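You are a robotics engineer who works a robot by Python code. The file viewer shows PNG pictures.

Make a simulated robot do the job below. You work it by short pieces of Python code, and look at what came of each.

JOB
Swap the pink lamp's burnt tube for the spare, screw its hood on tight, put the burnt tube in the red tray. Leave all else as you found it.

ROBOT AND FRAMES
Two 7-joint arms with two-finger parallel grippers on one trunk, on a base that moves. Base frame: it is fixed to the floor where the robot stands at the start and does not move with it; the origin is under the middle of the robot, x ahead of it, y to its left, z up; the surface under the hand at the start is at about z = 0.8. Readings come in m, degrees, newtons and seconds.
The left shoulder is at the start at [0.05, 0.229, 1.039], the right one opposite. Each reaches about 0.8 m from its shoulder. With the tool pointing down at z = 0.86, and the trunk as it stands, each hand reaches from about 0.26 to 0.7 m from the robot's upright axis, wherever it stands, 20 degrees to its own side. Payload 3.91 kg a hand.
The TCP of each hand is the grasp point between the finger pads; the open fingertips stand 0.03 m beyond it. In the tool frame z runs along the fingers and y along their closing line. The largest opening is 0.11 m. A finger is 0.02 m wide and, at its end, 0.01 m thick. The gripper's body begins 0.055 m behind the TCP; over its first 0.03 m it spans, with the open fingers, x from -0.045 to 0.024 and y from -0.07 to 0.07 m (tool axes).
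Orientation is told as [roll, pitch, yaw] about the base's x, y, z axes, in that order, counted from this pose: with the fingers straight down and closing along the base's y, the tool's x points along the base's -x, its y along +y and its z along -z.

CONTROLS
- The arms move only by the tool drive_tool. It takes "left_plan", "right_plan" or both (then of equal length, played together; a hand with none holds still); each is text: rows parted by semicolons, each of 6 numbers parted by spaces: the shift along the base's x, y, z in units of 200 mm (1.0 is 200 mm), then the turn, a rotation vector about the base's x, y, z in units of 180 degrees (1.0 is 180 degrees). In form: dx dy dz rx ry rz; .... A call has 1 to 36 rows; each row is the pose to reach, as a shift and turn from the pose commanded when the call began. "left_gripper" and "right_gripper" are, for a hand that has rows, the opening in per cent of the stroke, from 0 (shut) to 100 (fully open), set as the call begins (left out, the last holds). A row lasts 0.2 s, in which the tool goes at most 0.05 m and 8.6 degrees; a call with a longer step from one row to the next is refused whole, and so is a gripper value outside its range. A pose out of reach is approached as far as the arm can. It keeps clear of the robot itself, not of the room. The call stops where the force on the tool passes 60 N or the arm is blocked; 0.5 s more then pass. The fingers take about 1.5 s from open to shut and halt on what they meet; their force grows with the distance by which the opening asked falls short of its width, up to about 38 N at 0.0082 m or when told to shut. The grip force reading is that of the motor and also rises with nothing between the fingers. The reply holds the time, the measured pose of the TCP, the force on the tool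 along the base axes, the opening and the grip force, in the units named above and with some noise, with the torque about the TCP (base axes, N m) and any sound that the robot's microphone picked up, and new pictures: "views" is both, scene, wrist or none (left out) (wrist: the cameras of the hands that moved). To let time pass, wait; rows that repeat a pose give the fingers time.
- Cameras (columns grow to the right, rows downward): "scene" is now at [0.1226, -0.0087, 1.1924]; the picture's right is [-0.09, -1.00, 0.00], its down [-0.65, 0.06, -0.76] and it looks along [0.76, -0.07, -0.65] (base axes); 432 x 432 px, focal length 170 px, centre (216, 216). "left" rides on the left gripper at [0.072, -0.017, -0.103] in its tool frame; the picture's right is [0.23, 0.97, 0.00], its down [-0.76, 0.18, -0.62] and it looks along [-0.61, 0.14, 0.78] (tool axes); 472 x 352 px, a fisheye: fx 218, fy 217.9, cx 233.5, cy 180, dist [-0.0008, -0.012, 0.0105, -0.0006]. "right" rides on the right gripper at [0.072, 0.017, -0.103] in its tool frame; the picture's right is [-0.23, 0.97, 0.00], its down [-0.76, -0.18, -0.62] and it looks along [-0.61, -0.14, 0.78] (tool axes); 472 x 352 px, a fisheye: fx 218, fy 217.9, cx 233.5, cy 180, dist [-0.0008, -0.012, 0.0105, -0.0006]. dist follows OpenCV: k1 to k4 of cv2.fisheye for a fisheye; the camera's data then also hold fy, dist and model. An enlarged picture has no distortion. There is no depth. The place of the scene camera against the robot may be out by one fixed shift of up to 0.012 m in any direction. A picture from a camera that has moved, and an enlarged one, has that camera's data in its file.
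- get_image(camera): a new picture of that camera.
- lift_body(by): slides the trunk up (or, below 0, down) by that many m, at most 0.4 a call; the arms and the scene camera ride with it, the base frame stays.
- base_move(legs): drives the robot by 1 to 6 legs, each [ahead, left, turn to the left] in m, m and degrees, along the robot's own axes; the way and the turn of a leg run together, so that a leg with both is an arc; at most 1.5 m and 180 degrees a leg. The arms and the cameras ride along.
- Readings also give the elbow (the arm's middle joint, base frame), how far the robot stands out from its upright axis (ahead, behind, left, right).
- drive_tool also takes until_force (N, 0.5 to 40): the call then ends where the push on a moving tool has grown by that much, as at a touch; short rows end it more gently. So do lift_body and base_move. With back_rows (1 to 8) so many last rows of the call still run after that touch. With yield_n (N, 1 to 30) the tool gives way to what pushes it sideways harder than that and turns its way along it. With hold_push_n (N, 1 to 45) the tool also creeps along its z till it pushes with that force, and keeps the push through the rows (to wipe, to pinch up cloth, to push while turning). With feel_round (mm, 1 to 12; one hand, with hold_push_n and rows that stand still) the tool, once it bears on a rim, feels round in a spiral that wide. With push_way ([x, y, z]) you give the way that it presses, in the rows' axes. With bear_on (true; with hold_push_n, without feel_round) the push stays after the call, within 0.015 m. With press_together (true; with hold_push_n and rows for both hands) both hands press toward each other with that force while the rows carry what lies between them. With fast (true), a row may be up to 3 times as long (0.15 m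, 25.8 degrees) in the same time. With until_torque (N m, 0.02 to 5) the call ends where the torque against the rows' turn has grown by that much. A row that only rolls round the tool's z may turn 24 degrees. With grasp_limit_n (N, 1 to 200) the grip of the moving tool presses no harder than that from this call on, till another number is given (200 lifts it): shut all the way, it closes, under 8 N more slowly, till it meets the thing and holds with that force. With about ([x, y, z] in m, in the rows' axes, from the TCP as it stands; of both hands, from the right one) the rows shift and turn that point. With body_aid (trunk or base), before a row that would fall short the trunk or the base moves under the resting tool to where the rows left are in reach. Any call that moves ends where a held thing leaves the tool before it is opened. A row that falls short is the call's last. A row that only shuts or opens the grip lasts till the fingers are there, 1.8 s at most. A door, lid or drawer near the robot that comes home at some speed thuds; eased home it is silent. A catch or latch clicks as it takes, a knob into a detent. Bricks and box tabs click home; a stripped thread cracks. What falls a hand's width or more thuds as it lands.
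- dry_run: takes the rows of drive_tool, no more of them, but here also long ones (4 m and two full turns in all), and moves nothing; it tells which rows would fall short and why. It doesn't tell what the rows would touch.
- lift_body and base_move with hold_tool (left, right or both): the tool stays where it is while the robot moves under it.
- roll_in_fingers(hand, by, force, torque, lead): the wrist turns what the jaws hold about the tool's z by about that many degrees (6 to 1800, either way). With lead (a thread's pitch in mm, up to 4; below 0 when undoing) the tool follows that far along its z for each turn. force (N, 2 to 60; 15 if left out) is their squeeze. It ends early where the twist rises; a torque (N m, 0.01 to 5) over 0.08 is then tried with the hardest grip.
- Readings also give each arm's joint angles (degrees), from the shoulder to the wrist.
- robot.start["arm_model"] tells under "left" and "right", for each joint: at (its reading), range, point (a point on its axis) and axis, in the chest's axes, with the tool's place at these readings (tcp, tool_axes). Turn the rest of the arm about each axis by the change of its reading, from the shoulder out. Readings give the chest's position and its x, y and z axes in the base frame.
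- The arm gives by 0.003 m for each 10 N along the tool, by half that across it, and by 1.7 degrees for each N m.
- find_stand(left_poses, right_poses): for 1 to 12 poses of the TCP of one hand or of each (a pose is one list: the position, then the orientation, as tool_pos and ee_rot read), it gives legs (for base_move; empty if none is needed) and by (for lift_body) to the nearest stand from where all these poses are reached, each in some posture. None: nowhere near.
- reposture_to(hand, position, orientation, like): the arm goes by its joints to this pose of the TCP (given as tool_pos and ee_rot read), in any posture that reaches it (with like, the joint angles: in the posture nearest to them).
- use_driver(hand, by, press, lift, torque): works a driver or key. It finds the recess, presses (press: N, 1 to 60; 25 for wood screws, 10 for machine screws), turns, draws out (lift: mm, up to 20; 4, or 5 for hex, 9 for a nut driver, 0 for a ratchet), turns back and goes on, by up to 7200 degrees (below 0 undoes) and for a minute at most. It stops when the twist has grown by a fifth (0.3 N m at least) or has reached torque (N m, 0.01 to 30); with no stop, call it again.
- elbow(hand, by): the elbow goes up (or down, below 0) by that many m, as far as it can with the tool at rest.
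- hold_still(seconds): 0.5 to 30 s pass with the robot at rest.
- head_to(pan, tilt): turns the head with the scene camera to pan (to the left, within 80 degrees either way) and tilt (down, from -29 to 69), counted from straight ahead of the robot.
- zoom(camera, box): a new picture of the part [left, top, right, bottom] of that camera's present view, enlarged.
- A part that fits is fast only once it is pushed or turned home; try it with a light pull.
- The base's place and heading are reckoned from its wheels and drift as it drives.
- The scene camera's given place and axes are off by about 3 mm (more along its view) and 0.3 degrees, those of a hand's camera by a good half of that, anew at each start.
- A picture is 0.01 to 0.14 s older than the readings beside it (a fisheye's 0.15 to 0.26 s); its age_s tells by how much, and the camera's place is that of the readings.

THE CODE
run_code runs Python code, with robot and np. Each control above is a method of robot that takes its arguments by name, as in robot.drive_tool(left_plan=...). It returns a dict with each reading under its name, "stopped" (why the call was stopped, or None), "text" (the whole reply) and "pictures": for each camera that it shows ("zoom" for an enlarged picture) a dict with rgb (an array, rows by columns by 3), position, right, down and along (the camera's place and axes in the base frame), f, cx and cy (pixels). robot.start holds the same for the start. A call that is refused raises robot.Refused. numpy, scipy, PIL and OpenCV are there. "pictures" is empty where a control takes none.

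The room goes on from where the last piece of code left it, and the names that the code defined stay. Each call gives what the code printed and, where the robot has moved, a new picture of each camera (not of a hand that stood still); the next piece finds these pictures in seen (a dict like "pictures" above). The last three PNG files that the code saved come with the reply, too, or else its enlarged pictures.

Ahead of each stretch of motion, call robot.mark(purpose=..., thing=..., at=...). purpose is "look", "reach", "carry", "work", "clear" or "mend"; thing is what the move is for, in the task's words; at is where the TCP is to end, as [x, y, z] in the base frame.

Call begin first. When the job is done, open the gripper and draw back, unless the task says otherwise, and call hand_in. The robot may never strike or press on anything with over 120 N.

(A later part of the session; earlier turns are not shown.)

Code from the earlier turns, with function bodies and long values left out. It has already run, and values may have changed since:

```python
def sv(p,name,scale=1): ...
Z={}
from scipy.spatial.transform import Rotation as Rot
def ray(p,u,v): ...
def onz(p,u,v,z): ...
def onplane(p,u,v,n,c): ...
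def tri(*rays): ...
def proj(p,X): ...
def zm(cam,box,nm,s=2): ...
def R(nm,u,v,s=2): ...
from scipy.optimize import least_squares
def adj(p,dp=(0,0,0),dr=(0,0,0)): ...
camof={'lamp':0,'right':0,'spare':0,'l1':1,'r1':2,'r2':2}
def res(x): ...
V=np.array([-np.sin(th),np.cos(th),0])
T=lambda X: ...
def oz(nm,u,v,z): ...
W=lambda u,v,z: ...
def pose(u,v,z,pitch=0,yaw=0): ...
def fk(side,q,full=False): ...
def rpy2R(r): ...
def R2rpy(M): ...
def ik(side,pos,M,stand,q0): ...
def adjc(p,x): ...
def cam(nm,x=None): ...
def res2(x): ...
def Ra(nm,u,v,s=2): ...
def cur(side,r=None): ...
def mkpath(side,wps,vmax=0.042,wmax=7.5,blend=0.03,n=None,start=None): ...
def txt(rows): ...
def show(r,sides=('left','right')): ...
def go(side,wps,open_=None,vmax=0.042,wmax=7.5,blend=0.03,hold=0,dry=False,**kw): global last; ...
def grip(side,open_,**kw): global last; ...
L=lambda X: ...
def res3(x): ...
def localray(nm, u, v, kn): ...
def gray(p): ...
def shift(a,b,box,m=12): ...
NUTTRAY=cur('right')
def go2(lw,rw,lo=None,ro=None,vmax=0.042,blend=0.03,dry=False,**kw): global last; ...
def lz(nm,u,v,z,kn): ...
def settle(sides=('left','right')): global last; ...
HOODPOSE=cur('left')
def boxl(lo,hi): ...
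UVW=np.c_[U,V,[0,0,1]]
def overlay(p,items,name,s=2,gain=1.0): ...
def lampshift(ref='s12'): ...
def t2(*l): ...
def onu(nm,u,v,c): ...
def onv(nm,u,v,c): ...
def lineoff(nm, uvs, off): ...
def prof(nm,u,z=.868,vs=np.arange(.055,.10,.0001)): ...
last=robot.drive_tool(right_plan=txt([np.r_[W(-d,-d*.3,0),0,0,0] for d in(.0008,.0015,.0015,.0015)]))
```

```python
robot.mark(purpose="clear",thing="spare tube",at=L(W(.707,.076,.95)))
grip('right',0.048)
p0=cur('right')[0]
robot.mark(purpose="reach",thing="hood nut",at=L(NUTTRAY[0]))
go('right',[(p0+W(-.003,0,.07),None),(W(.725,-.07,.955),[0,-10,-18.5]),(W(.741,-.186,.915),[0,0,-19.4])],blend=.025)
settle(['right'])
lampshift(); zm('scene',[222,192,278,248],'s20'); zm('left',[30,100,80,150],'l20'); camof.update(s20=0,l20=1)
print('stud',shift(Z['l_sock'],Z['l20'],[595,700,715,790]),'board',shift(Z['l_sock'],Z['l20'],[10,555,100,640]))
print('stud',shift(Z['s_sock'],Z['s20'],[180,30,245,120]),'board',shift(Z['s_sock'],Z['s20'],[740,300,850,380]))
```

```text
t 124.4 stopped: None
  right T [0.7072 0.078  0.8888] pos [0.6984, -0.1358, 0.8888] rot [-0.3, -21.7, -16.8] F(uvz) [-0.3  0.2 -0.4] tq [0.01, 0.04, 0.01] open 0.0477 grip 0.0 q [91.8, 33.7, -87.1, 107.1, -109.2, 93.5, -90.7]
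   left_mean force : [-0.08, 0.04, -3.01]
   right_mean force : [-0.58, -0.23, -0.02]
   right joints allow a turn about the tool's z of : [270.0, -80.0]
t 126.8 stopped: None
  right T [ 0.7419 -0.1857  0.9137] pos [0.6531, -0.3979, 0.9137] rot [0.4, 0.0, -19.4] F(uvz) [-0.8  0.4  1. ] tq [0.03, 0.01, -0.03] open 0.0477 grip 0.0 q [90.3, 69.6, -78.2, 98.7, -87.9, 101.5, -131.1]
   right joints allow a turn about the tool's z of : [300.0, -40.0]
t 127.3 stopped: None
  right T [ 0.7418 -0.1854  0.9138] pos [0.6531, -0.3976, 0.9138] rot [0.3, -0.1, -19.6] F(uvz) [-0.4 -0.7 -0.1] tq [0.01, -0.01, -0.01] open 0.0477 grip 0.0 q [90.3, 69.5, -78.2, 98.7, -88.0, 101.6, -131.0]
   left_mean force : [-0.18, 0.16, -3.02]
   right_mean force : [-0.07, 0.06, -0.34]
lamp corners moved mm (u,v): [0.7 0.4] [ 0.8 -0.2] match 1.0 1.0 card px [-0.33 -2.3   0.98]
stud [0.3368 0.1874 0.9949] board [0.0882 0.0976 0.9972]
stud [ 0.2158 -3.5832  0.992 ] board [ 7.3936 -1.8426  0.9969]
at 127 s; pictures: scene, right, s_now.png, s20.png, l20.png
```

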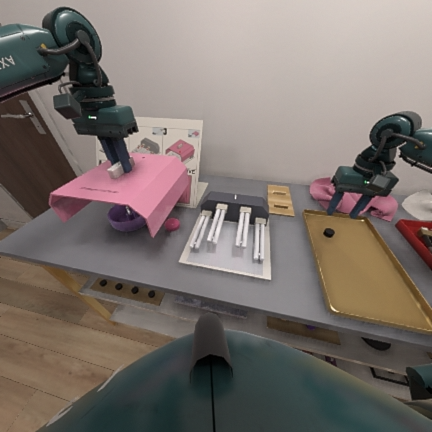

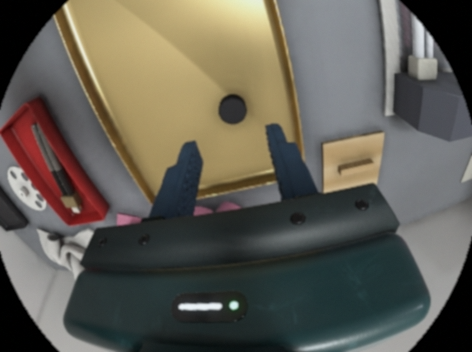

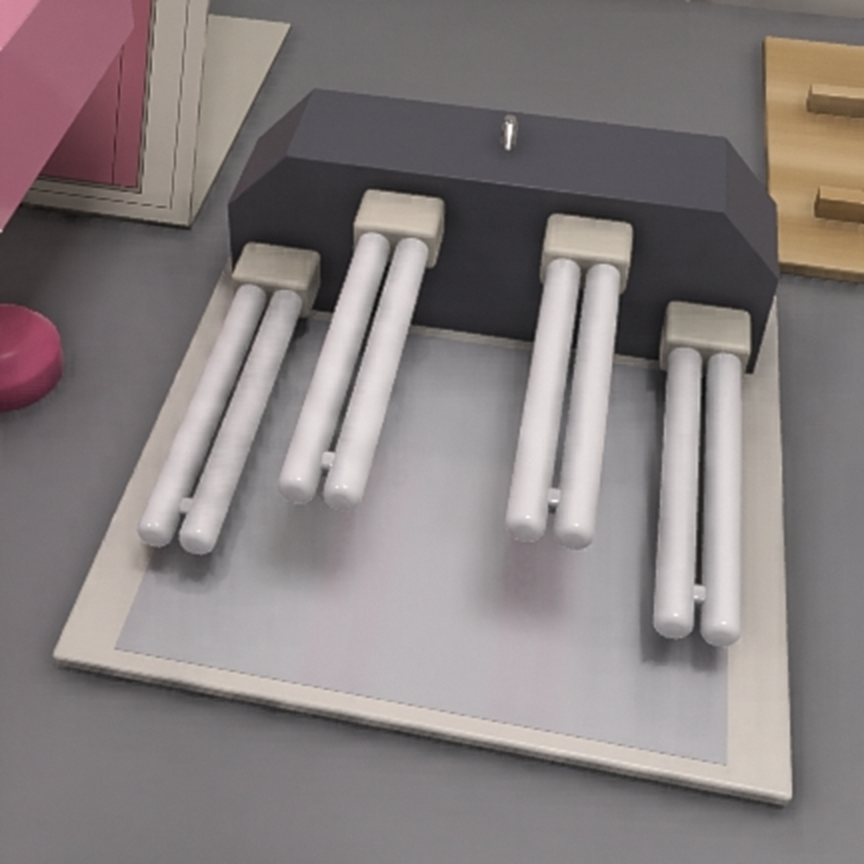

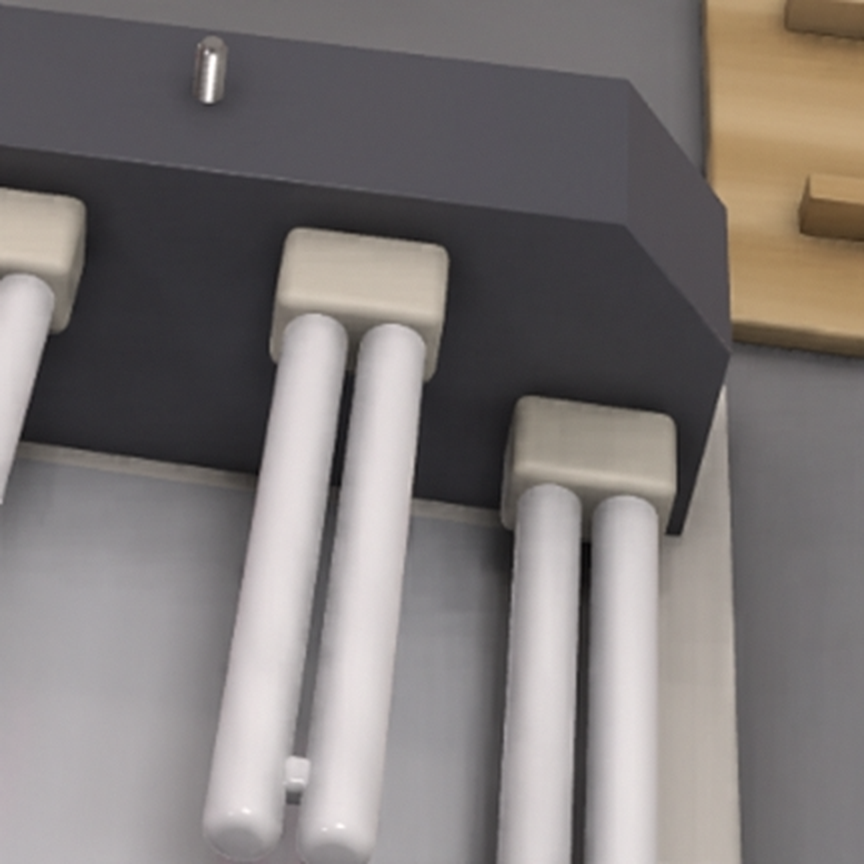

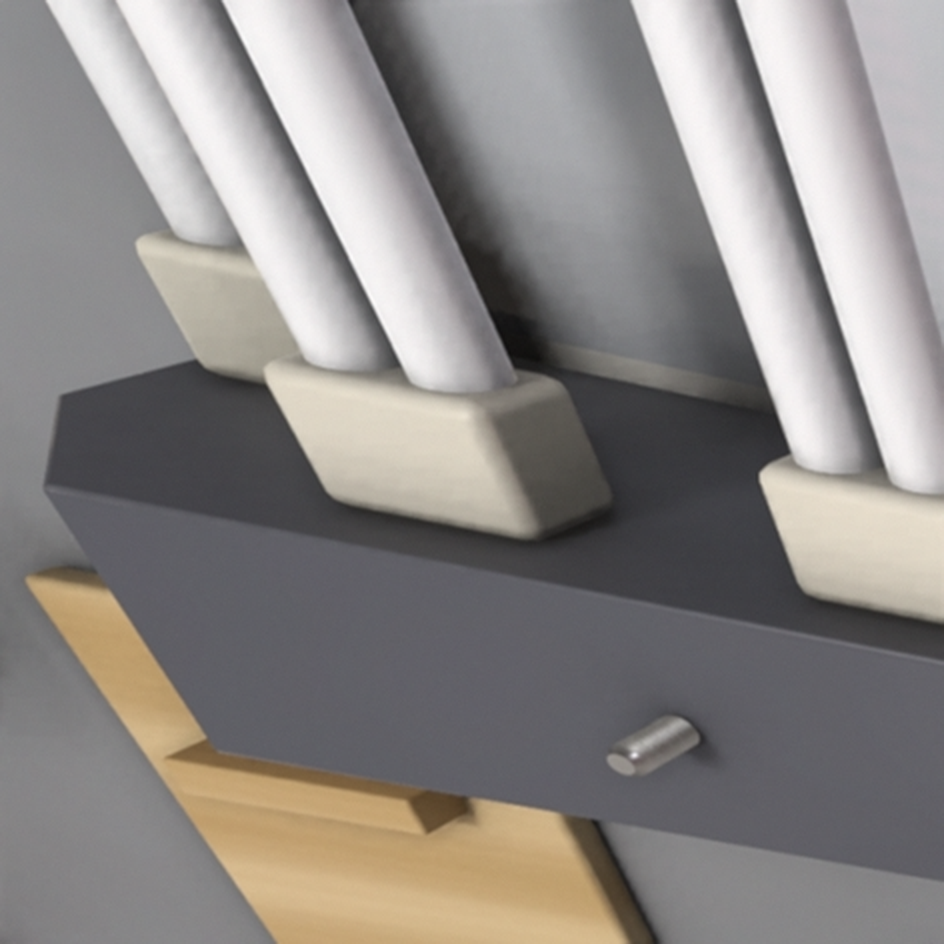

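```python
Z['s_open']=Z['s_now']; camof['s_open']=0
zm('right',[400,40,472,140],'r_open'); camof['r_open']=2
HP=HOODPOSE[0]+V*0.0005; HO=[0,-0.1,-17.5]
robot.mark(purpose="carry",thing="hood",at=L(HP))
go('left',[(HP+[0,0,.118],HO),(HP+[0,0,.06],HO)],blend=.02); settle(['left'])
print(T(HP))
zm('scene',[172,180,280,288],'s21'); zm('right',[400,40,472,140],'r21'); zm('left',[150,60,320,210],'l21'); camof.update(s21=0,r21=2,l21=1)
print('hood in hand',shift(Z['hood_in_hand'],Z['l21'],[440,260,610,400]))
```

```text
t 129.5 stopped: None
  left T [0.6682 0.115  0.9849] pos [0.6722, -0.0889, 0.9849] rot [-0.1, -0.1, -17.3] F(uvz) [ 0.6  0.3 -2.5] tq [0.03, 0.01, 0.0] open 0.0153 grip 38.0 q [108.4, -2.1, -90.1, 66.9, -72.7, 96.2, -127.5]
   left joints allow a turn about the tool's z of : [40.0, -320.0]
t 130.0 stopped: None
  left T [0.6682 0.1151 0.985 ] pos [0.6722, -0.0888, 0.985] rot [0.0, -0.1, -17.4] F(uvz) [-0.3  0.1 -3.1] tq [0.0, 0.0, -0.01] open 0.0153 grip 38.1 q [108.4, -2.1, -90.1, 66.9, -72.7, 96.3, -127.6]
   left_mean force : [0.18, -0.28, -2.87]
   right_mean force : [0.02, -0.2, 0.24]
[0.6679 0.1142 0.9235]
hood in hand [0.6581 0.4219 0.9906]
at 130 s; pictures: scene, left, s21.png, r21.png, l21.png
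```

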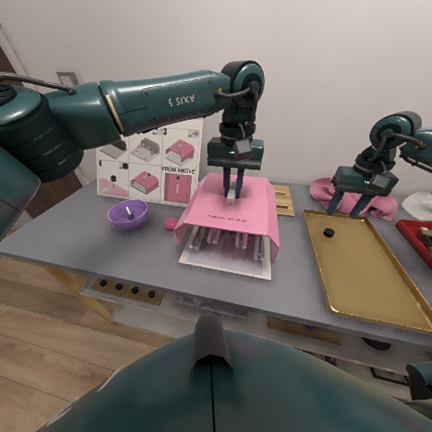

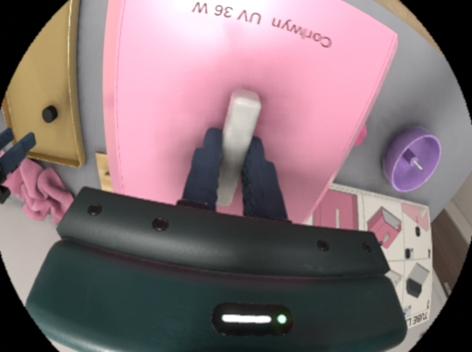

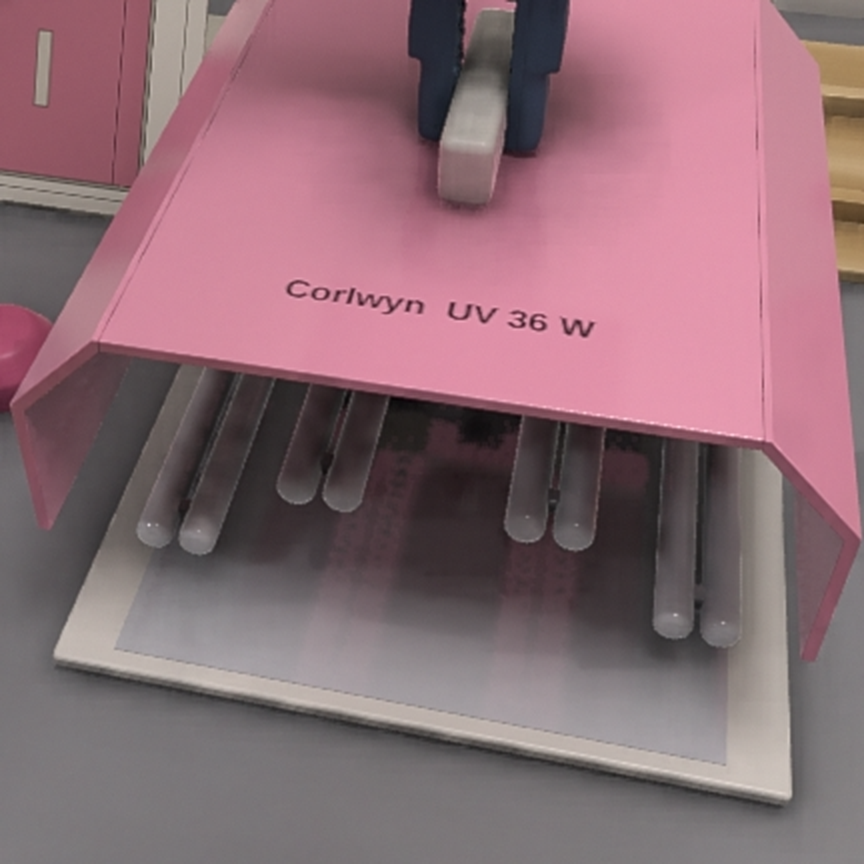

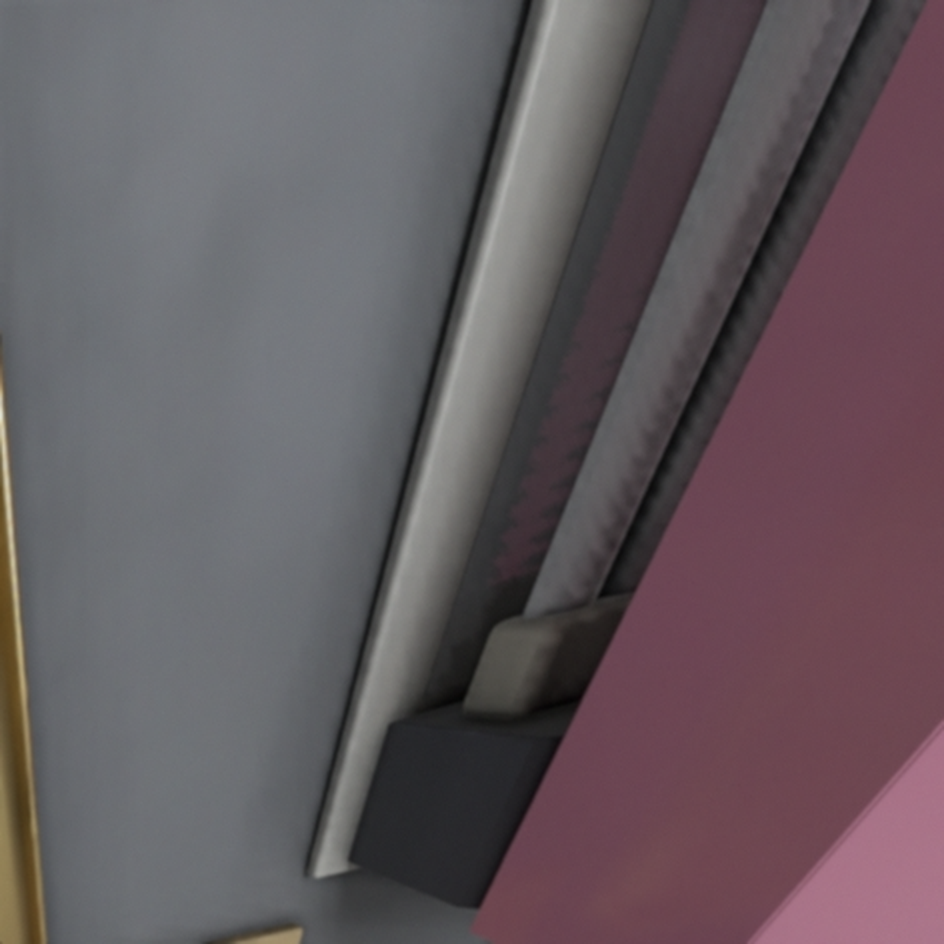

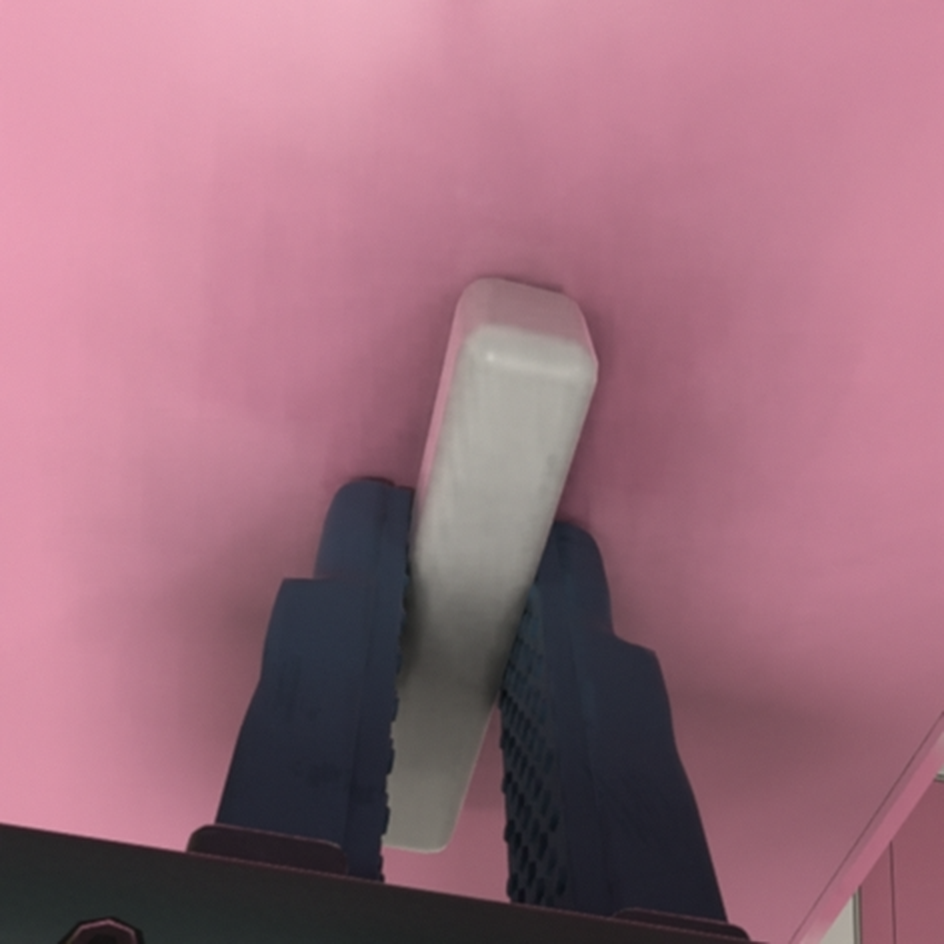

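```python
HREF={'FLt':((127,498),.89),'FRt':((731,600),.89),'FLs':((49,546),.8605),'FRs':((813,683),.8605),'BRs':((792,200),.8605),'FRb':((774,779),.806),'FLb':((73,648),.806),'BRt':((734,129),.89),'BLs':((247,127),.8605),'hb':((459,361),.89)}
HX={k:oz('ref0',*uv,z) for k,(uv,z) in HREF.items()}
STUD=W(.756,.1137,.89)
def hoodfit(nm,obs,dz0):
    a=shift(Z['ref0'],Z[nm],[35,652,130,690]); b=shift(Z['ref0'],Z[nm],[740,783,820,825]); off=(a[:2]+b[:2])/2
    p=cam('ref0')
    def f(x):
        M=Rot.from_rotvec(UVW@x[3:]).as_matrix()
        return np.r_[np.concatenate([proj(p,STUD+M@(HX[k]-STUD)+W(*x[:3]))*2+off-np.array(uv) for k,uv in obs.items()]),x[3:5]/.003,(x[2]-dz0)/.001]
    s=least_squares(f,np.r_[0,0,dz0,0,0,0],x_scale=.001); print('cam off',a,b,'\nhole shift mm',s.x[:3]*1000,'deg',np.degrees(s.x[3:]),'rms',np.sqrt(np.mean(s.fun**2))); return s.x
hoodfit('s21',{'FLt':(99,341),'FRt':(770,441),'FLs':(11,406),'FRs':(860,541),'BRs':(819,70),'FRb':(815,661),'FLb':(39,527),'hb':(465,205)},.0615)
```

```text
cam off [-0.123  -1.8736  0.9838] [ 1.2321 -2.1324  0.984 ] 
hole shift mm [ 0.3537  1.9285 61.1356] deg [0.1529 0.2361 0.2201] rms 1.3382703272789442
at 130 s; pictures: none, as the robot has not moved
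```

```python
rows=[np.r_[W(-.0003*f,-.0013*f,-z),0,0,np.radians(-.15)*f] for z,f in[(.004,.7),(.012,1),(.023,1),(.034,1),(.042,1),(.0455,1)]]
last=robot.drive_tool(left_plan=txt(rows)); settle(['left'])
zm('scene',[172,180,280,288],'s22'); zm('scene',[218,178,254,214],'s23'); zm('right',[430,85,472,135],'r22'); camof.update(s22=0,r22=2,s23=0)
```

```text
t 132.1 stopped: None
  left T [0.6688 0.113  0.9401] pos [0.6721, -0.091, 0.9401] rot [0.0, -0.1, -17.4] F(uvz) [ 0.2  0.5 -3.1] tq [0.02, 0.02, -0.01] open 0.0153 grip 37.8 q [104.4, -1.4, -92.4, 70.2, -75.5, 92.1, -125.9]
   left_mean force : [-0.1, -0.22, -2.81]
   right_mean force : [0.12, 0.35, 0.14]
at 132 s; pictures: scene, left, s22.png, s23.png, r22.png
```

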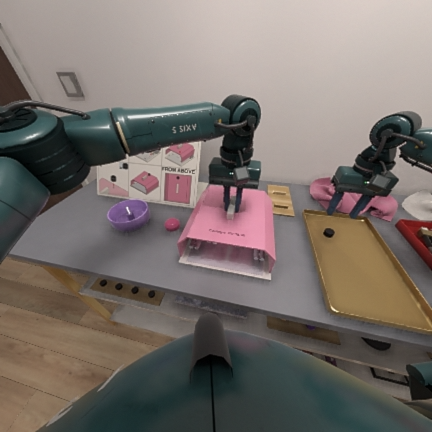

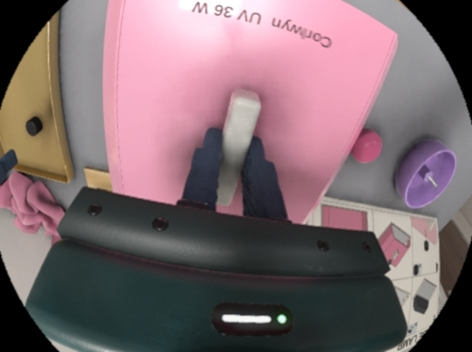

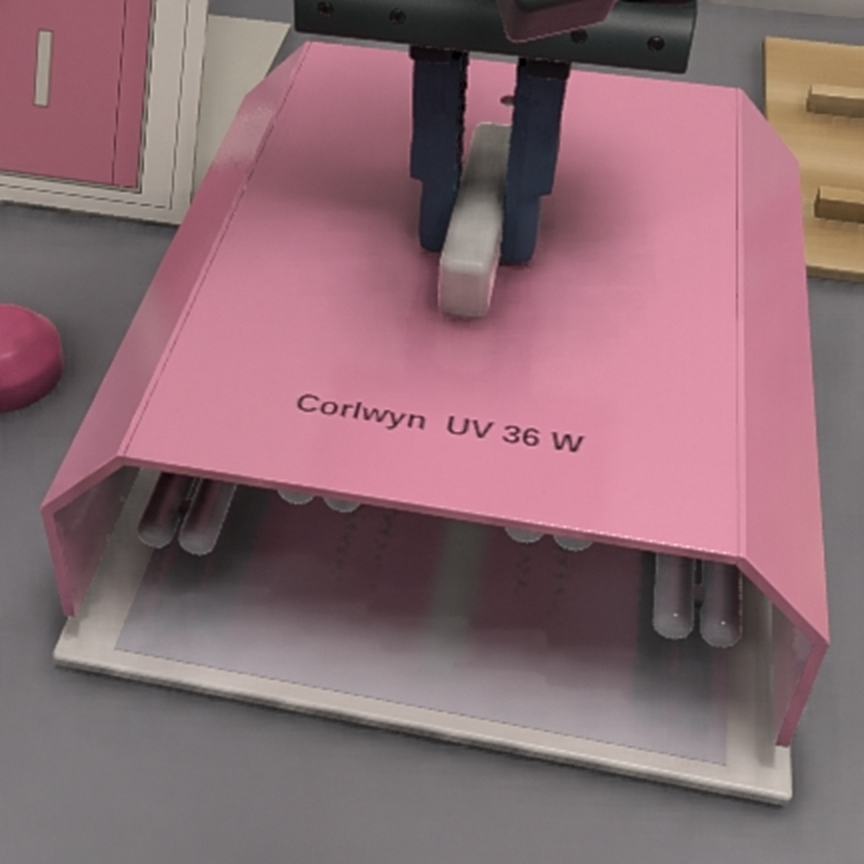

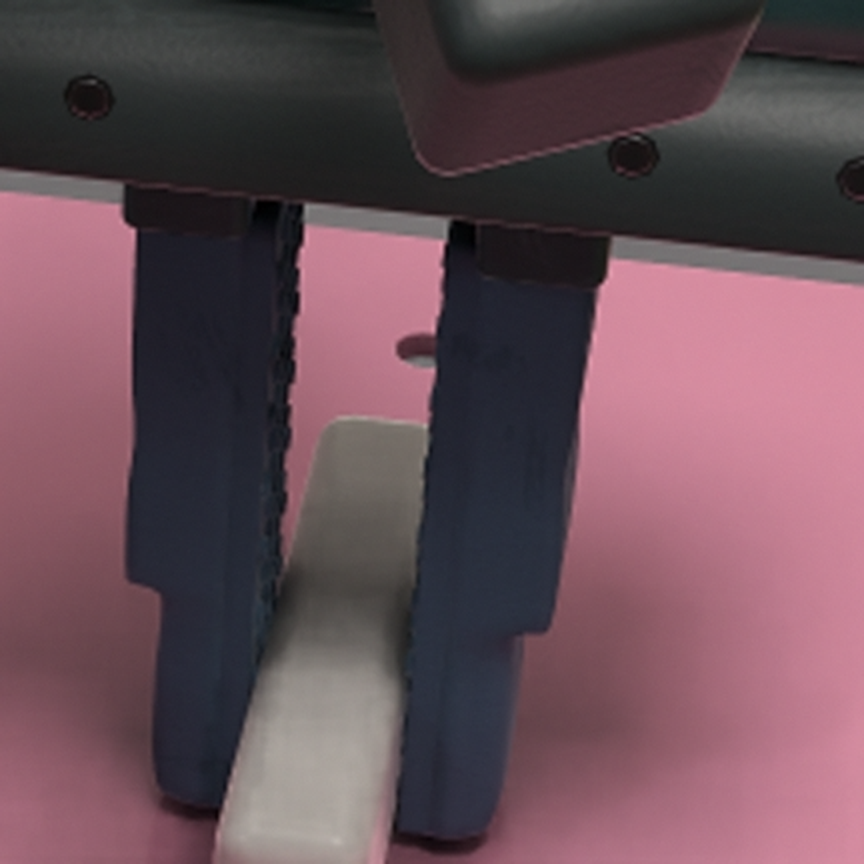

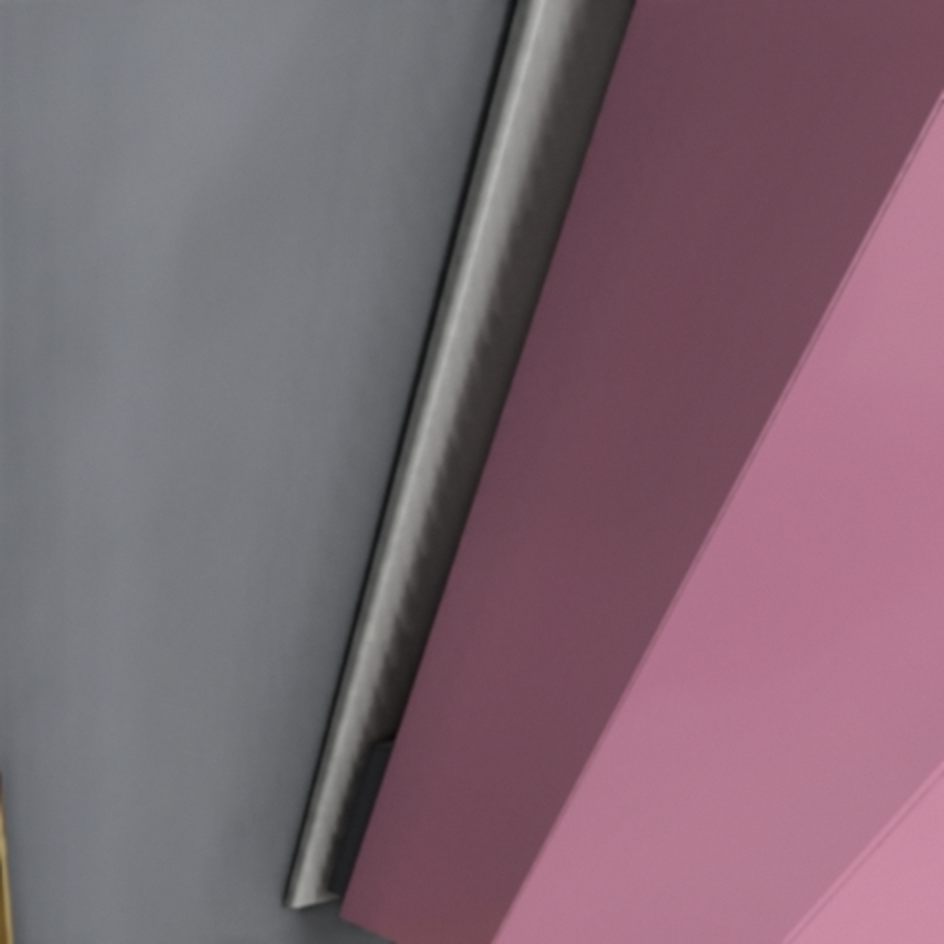

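```python
obs={}
for k,w in {'FLt':16,'FRt':16,'FLs':14,'FRs':14,'BRt':14,'hb':26}.items():
    u,v=HREF[k][0]; s_=shift(Z['ref0'],Z['s22'],[u-w,v-w,u+w,v+w],26); obs[k]=(u+s_[0],v+s_[1]); print(k,s_)
HX['BLt']=oz('ref0',307,80,.89); s_=shift(Z['ref0'],Z['s22'],[292,72,322,96],26); print(s_); obs['BLt']=(307+s_[0],80+s_[1])
hoodfit('s22',obs,.0166)
```

```text
FLt [ -5.3478 -41.9374   0.9825]
FRt [ 12.8715 -44.3605   0.9748]
FLs [ -6.8512 -38.3263   0.9026]
FRs [ 14.4184 -42.4507   0.9448]
BRt [  6.3229 -40.1578   0.9849]
hb [  1.9842 -41.6307   0.9496]
[ -1.7598 -37.6667   0.9687]
cam off [-0.1627 -1.8584  0.9849] [ 1.2688 -2.051   0.9876] 
hole shift mm [ 0.9569  0.722  16.8672] deg [-0.0721  0.0211  0.2358] rms 0.4683970019228732
at 132 s; pictures: none, as the robot has not moved
```

```python
rows=[np.r_[W(-.0009*min(1,z/.003),-.0004*min(1,z/.003),-z),0,0,0] for z in(.0015,.003,.005,.007,.0095,.012,.014,.016,.0175,.019)]
last=robot.drive_tool(left_plan=txt(rows),until_force=4); show(last,['left']); settle(['left'])
zm('scene',[172,180,280,288],'s22'); zm('scene',[218,178,254,214],'s23')
obs={}
for k,w in {'FLt':16,'FRt':16,'FLs':14,'FRs':14,'BRt':14,'hb':26}.items():
    u,v=HREF[k][0]; s_=shift(Z['ref0'],Z['s22'],[u-w,v-w,u+w,v+w],26); obs[k]=(u+s_[0],v+s_[1]); print(k,s_)
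hoodfit('s22',obs,cur('left')[0][2]-HOODPOSE[0][2])
```

```text
t 134.5 stopped: stopped in row 9 (left hand): the force on the tool changed by as much as was asked; the commanded pose now lies on the row's line, as far along as the tool got
  left T [0.6676 0.112  0.9238] pos [0.6707, -0.0916, 0.9238] rot [0.0, -0.1, -17.4] F(uvz) [ 0.2 -0.  -2.7] tq [0.02, -0.01, 0.01] open 0.0153 grip 37.8 q [103.0, -1.4, -93.4, 71.1, -76.6, 90.6, -125.3]
   left joints allow a turn about the tool's z of : [40.0, -320.0]
   stopped in row 9 (left hand) : the force on the tool changed by as much as was asked; the commanded pose now lies on the row's line, as far along as the tool got
t 135.0 stopped: None
  left T [0.6664 0.113  0.9245] pos [0.6698, -0.0903, 0.9245] rot [0.0, -0.1, -17.4] F(uvz) [-0.3  0.1 -3.1] tq [-0.01, 0.01, -0.02] open 0.0153 grip 37.8 q [103.0, -1.3, -93.4, 71.4, -76.6, 90.6, -125.1]
   left_mean force : [-0.15, -0.11, -2.57]
   right_mean force : [-0.03, 0.2, 0.15]
FLt [ 3.6907 -1.5899  0.9843]
FRt [ 5.9311 -2.0969  0.984 ]
FLs [2.7769 0.4412 0.8866]
FRs [ 5.8292 -2.1686  0.9782]
BRt [ 3.0294 -1.7905  0.9659]
hb [ 2.9258 -0.3505  0.9487]
cam off [-0.5437 -1.6289  0.9874] [ 1.2452 -1.762   0.9886] 
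hole shift mm [-0.5342 -0.8283  0.4463] deg [-0.0555  0.0887  0.1309] rms 0.556620751153961
at 135 s; pictures: scene, left, s22.png, s23.png
```

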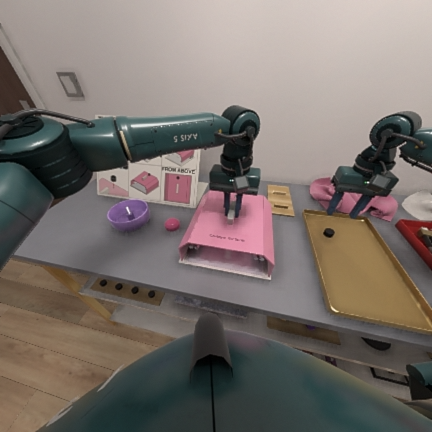

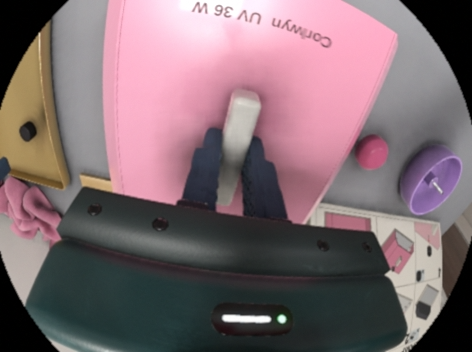

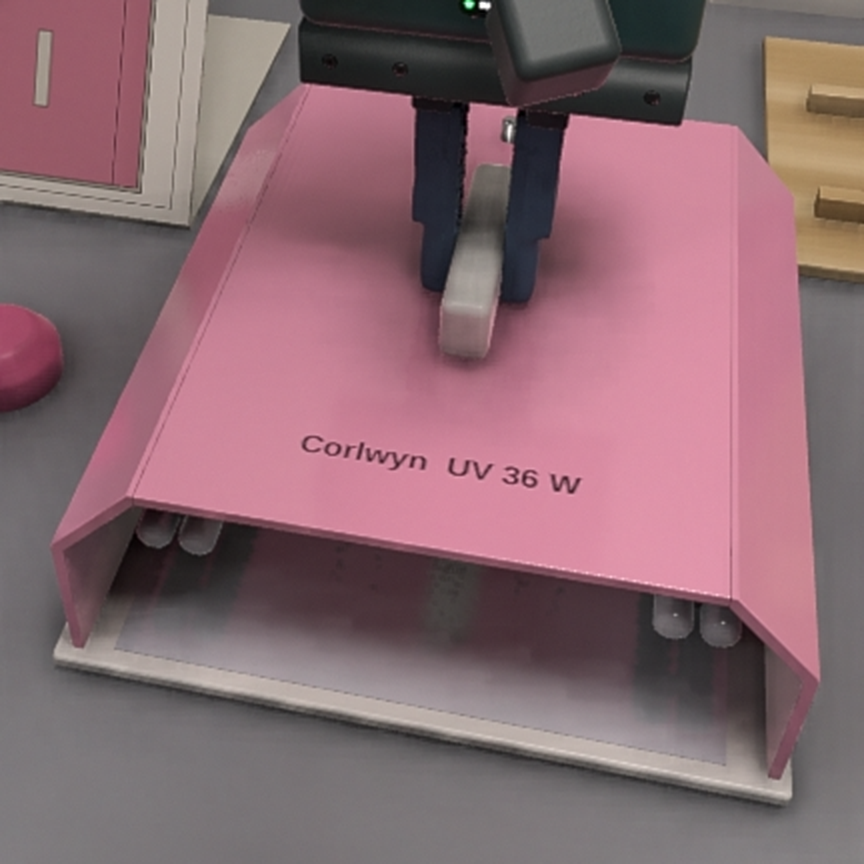

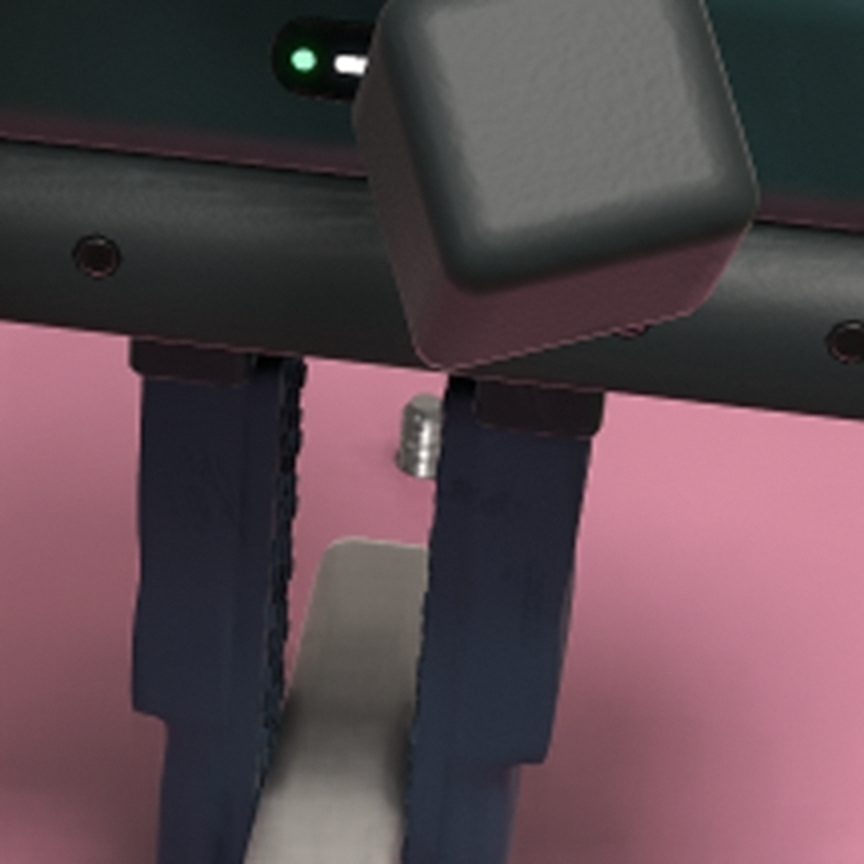

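```python
last=robot.drive_tool(left_plan=txt([np.r_[W(.0003,.0007,-.0003),0,0,0],np.r_[W(.0003,.0007,-.0014),0,0,0]])); settle(['left'])
def hoodnow():
    zm('scene',[172,180,280,288],'s22'); obs={}
    for k,w in {'FLt':16,'FRt':16,'FLs':14,'FRs':14,'BRt':14,'hb':26}.items():
        u,v=HREF[k][0]; s_=shift(Z['ref0'],Z['s22'],[u-w,v-w,u+w,v+w],10)
        if s_[2]>.9: obs[k]=(u+s_[0],v+s_[1])
    return hoodfit('s22',obs,0)
hoodnow()
```

```text
t 135.9 stopped: None
  left T [0.6669 0.1137 0.9245] pos [0.6705, -0.0898, 0.9245] rot [0.1, -0.1, -17.4] F(uvz) [-0.3 -0.3 -1.3] tq [0.06, -0.02, 0.01] open 0.0153 grip 38.0 q [103.0, -1.1, -93.4, 71.5, -76.7, 90.6, -125.1]
   left_mean force : [0.27, 0.23, -0.8]
   right_mean force : [-0.21, -0.14, 0.37]
cam off [-0.5171 -1.7512  0.9888] [ 1.2098 -1.8668  0.9898] 
hole shift mm [-0.6048  0.2887  0.2376] deg [-0.0637  0.0666  0.1536] rms 0.44748976317064487
at 136 s; pictures: scene, s22.png
```

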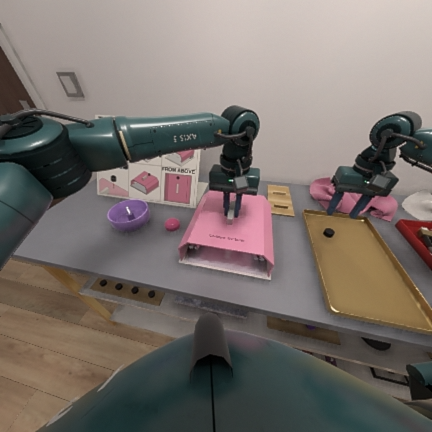

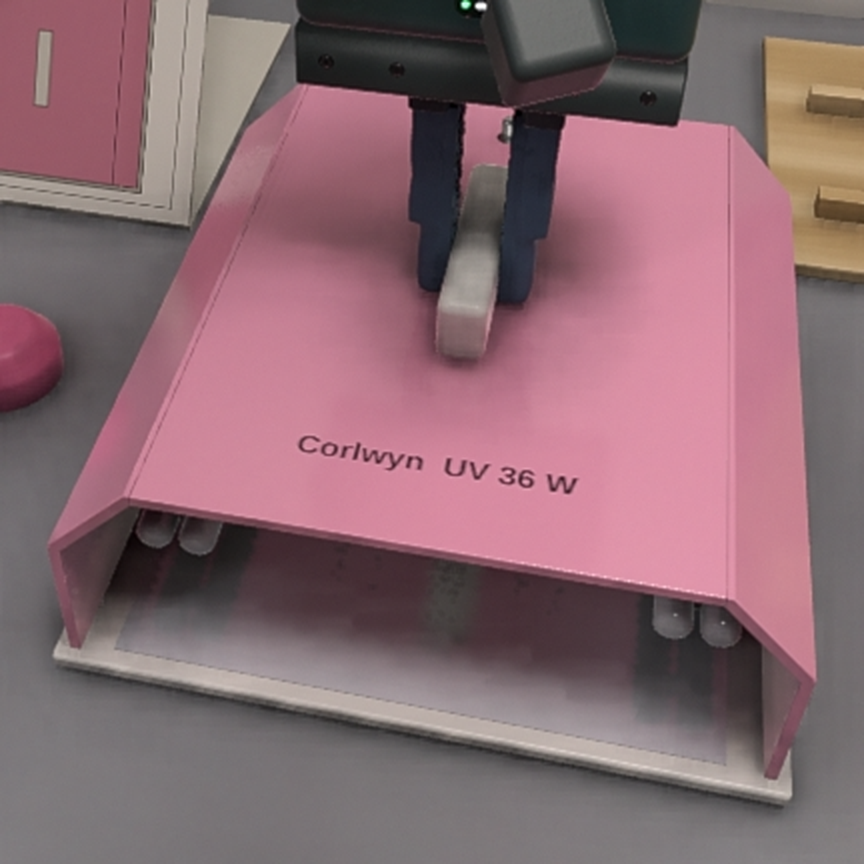

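```python
robot.mark(purpose="clear",thing="hood",at=L(W(.674,.334,1.05)))
grip('left',0.04)
robot.mark(purpose="reach",thing="hood nut",at=L(NUTTRAY[0]))
pl=cur('left')[0]
go2([(pl+[0,0,.06],None),(W(.674,.334,1.05),[0,0,-17.2])],[(NUTTRAY[0]+[0,0,.001],[0,0,-19.4])],blend=.025)
settle()
hoodnow()
zm('right',[175,80,295,200],'r23'); zm('left',[35,90,115,170],'l22'); camof.update(r23=2,l22=1)
print('nut vs held before',shift(Z['r9'],Z['r23'],[340,395,580,520],20),shift(Z['r9'],Z['r23'],[350,680,570,770],20))
```

```text
t 136.7 stopped: None
  left T [0.6673 0.1137 0.9241] pos [0.6709, -0.0899, 0.9241] rot [0.1, -0.1, -17.4] F(uvz) [-0.  -0.2 -0.5] tq [-0.03, 0.01, 0.02] open 0.0403 grip 0.0 q [102.9, -1.1, -93.5, 71.6, -76.7, 90.5, -125.1]
   left_mean force : [0.33, 0.14, 0.11]
   right_mean force : [-0.07, 0.11, -0.12]
   left joints allow a turn about the tool's z of : [40.0, -320.0]
t 139.1 stopped: None
  left T [0.6772 0.334  1.0497] pos [0.7459, 0.1175, 1.0497] rot [0.0, -0.1, -17.4] F(uvz) [ 0.4 -0.8 -0.7] tq [0.01, 0.0, 0.0] open 0.0403 grip 0.1 q [111.4, 21.5, -87.9, 65.3, -75.6, 107.0, -151.2]
  right T [ 0.7392 -0.1855  0.8358] pos [0.6506, -0.3969, 0.8358] rot [0.3, -0.1, -19.6] F(uvz) [-0.  -0.6  0.5] tq [-0.01, 0.0, -0.01] open 0.0477 grip 0.1 q [83.0, 71.0, -83.5, 100.4, -92.3, 89.9, -131.1]
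   left joints allow a turn about the tool's z of : [20.0, -340.0]
   right joints allow a turn about the tool's z of : [300.0, -40.0]
t 139.6 stopped: None
  left T [0.6773 0.3335 1.0496] pos [0.7458, 0.117, 1.0496] rot [0.1, -0.1, -17.4] F(uvz) [-0.3  0.4 -0.9] tq [-0.01, -0.02, 0.01] open 0.0403 grip 0.1 q [111.4, 21.5, -87.9, 65.4, -75.6, 107.0, -151.1]
  right T [ 0.7392 -0.1855  0.836 ] pos [0.6506, -0.3969, 0.836] rot [0.3, -0.1, -19.6] F(uvz) [ 0.1 -0.2  0.1] tq [0.0, -0.02, -0.02] open 0.0477 grip 0.0 q [83.0, 71.0, -83.5, 100.4, -92.2, 89.9, -131.1]
   left_mean force : [-0.43, -0.13, 0.01]
   right_mean force : [0.06, 0.02, 0.09]
cam off [ 0.1448 -2.0681  0.992 ] [ 1.2742 -1.9247  0.9903] 
hole shift mm [-0.6372  0.406   0.3431] deg [-0.0016  0.0721  0.1686] rms 0.2535258493437946
nut vs held before [10.955   0.223   0.9573] [11.6135 -4.3692  0.9983]
at 140 s; pictures: scene, right, left, s22.png, r23.png, l22.png
```

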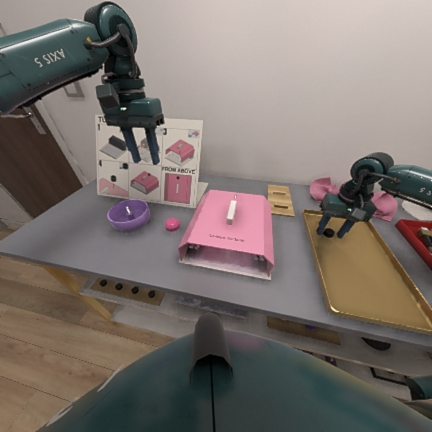

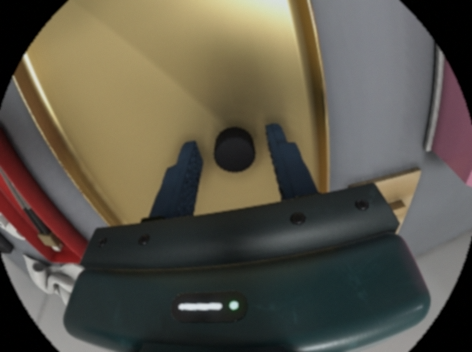

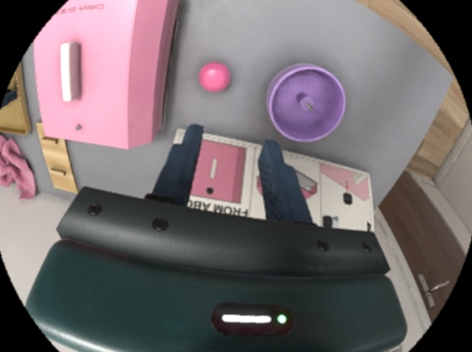

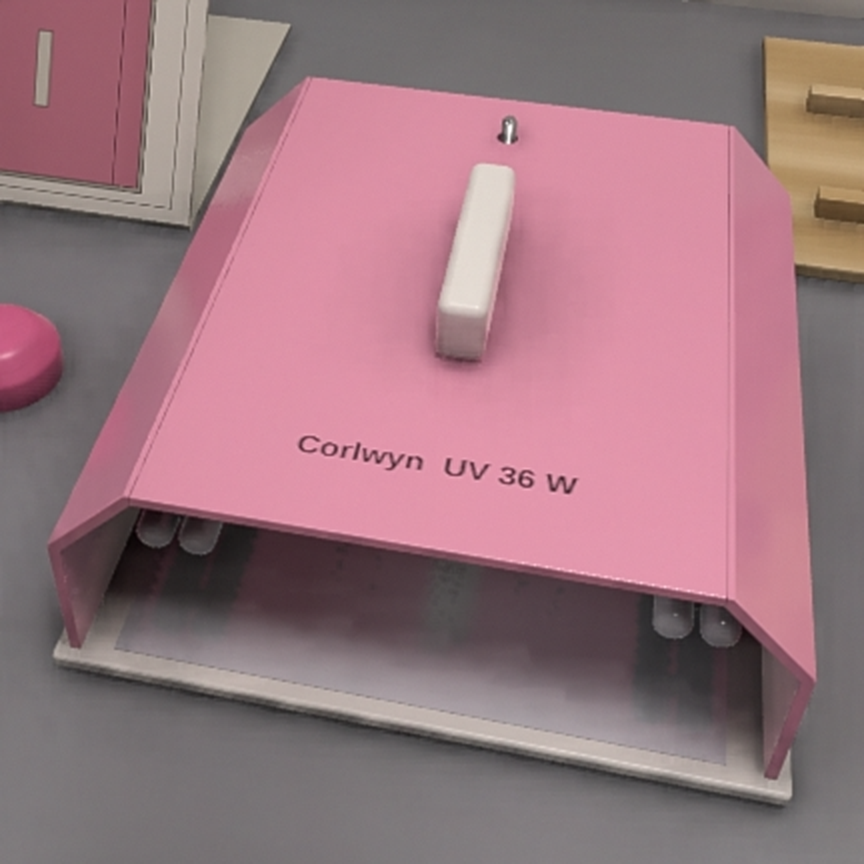

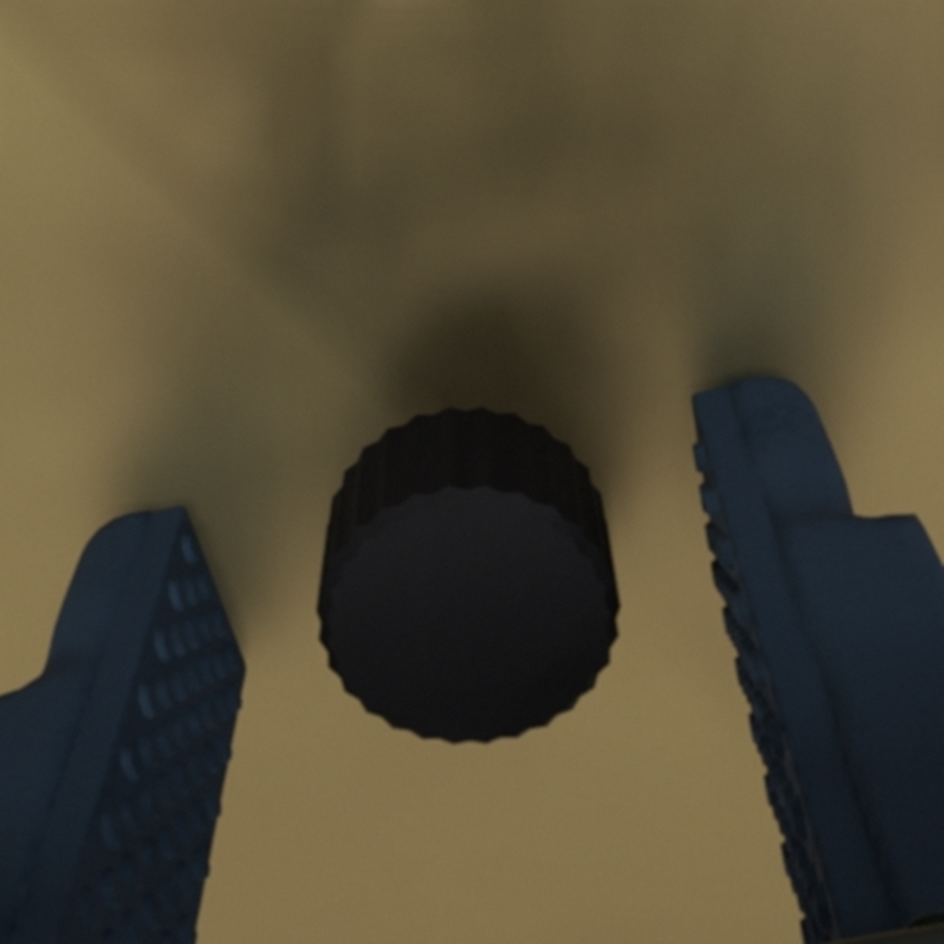

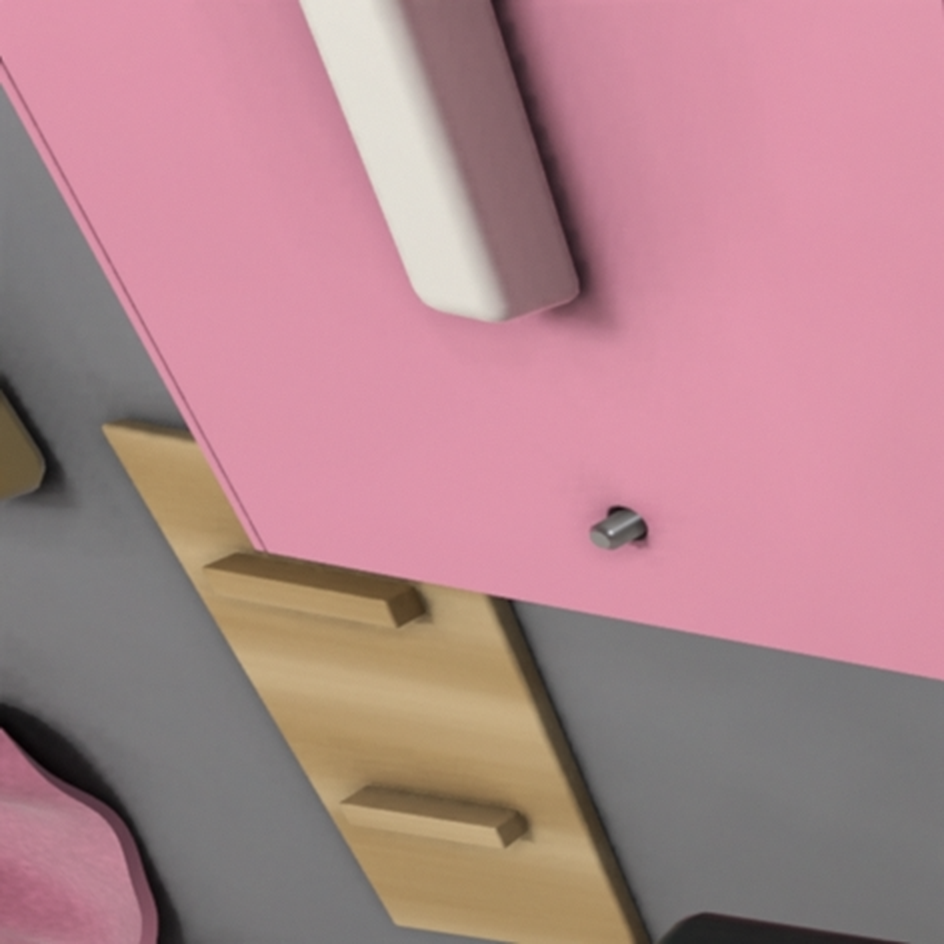

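```python
zm('scene',[218,178,254,214],'s_stud'); zm('left',[50,105,100,155],'l_stud'); camof.update(s_stud=0,l_stud=1)
grip('right',0)
p0=cur('right')[0]; tg=np.array([0.7558,-0.1166,.939])
robot.mark(purpose="carry",thing="hood nut",at=L(tg-[0,0,.011]))
if last['right_opening']>.024:
    go('right',[(p0+[0,0,.09],None),(W(.748,-.07,.965),[0,0,-38]),(tg+[0,0,.026],[0,0,-62]),(tg,None)],blend=.02); settle(['right'])
    zm('scene',[218,178,254,214],'s24'); zm('left',[50,105,100,155],'l23'); zm('right',[175,80,295,200],'r24'); camof.update(s24=0,l23=1,r24=2)
    sv(Z['s24']['rgb']*.65+Z['s_stud']['rgb']*.35,'s24.png',2); sv(Z['l23']['rgb']*.65+Z['l_stud']['rgb']*.35,'l23.png',2)
```

```text
t 140.3 stopped: None
  right T [ 0.7401 -0.1857  0.8353] pos [0.6514, -0.3974, 0.8353] rot [-0.3, -0.3, -19.5] F(uvz) [-0.4  0.5 -0.5] tq [-0.02, 0.02, -0.02] open 0.0268 grip 38.0 q [83.1, 70.8, -83.6, 100.6, -92.6, 90.3, -130.7]
   left_mean force : [-0.19, -0.17, -0.02]
   right_mean force : [0.02, 0.09, -0.12]
   right joints allow a turn about the tool's z of : [300.0, -40.0]
t 143.2 stopped: None
  right T [0.7565 0.1142 0.9391] pos [0.7562, -0.1159, 0.9391] rot [0.2, 0.2, -62.0] F(uvz) [ 0.6  0.6 -0.4] tq [-0.01, 0.0, -0.01] open 0.0268 grip 37.9 q [98.3, 20.9, -86.3, 70.8, -84.8, 98.5, -67.5]
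   right joints allow a turn about the tool's z of : [240.0, -100.0]
t 143.7 stopped: None
  right T [0.7564 0.1142 0.9392] pos [0.7561, -0.1159, 0.9392] rot [0.3, 0.1, -61.7] F(uvz) [0.3 0.6 0. ] tq [0.02, 0.02, -0.02] open 0.0268 grip 37.9 q [98.4, 20.9, -86.3, 70.8, -84.8, 98.5, -67.5]
   left_mean force : [-0.03, -0.32, 0.12]
   right_mean force : [0.27, -0.1, 0.4]
at 144 s; pictures: scene, right, r24.png, s24.png, l23.png
```

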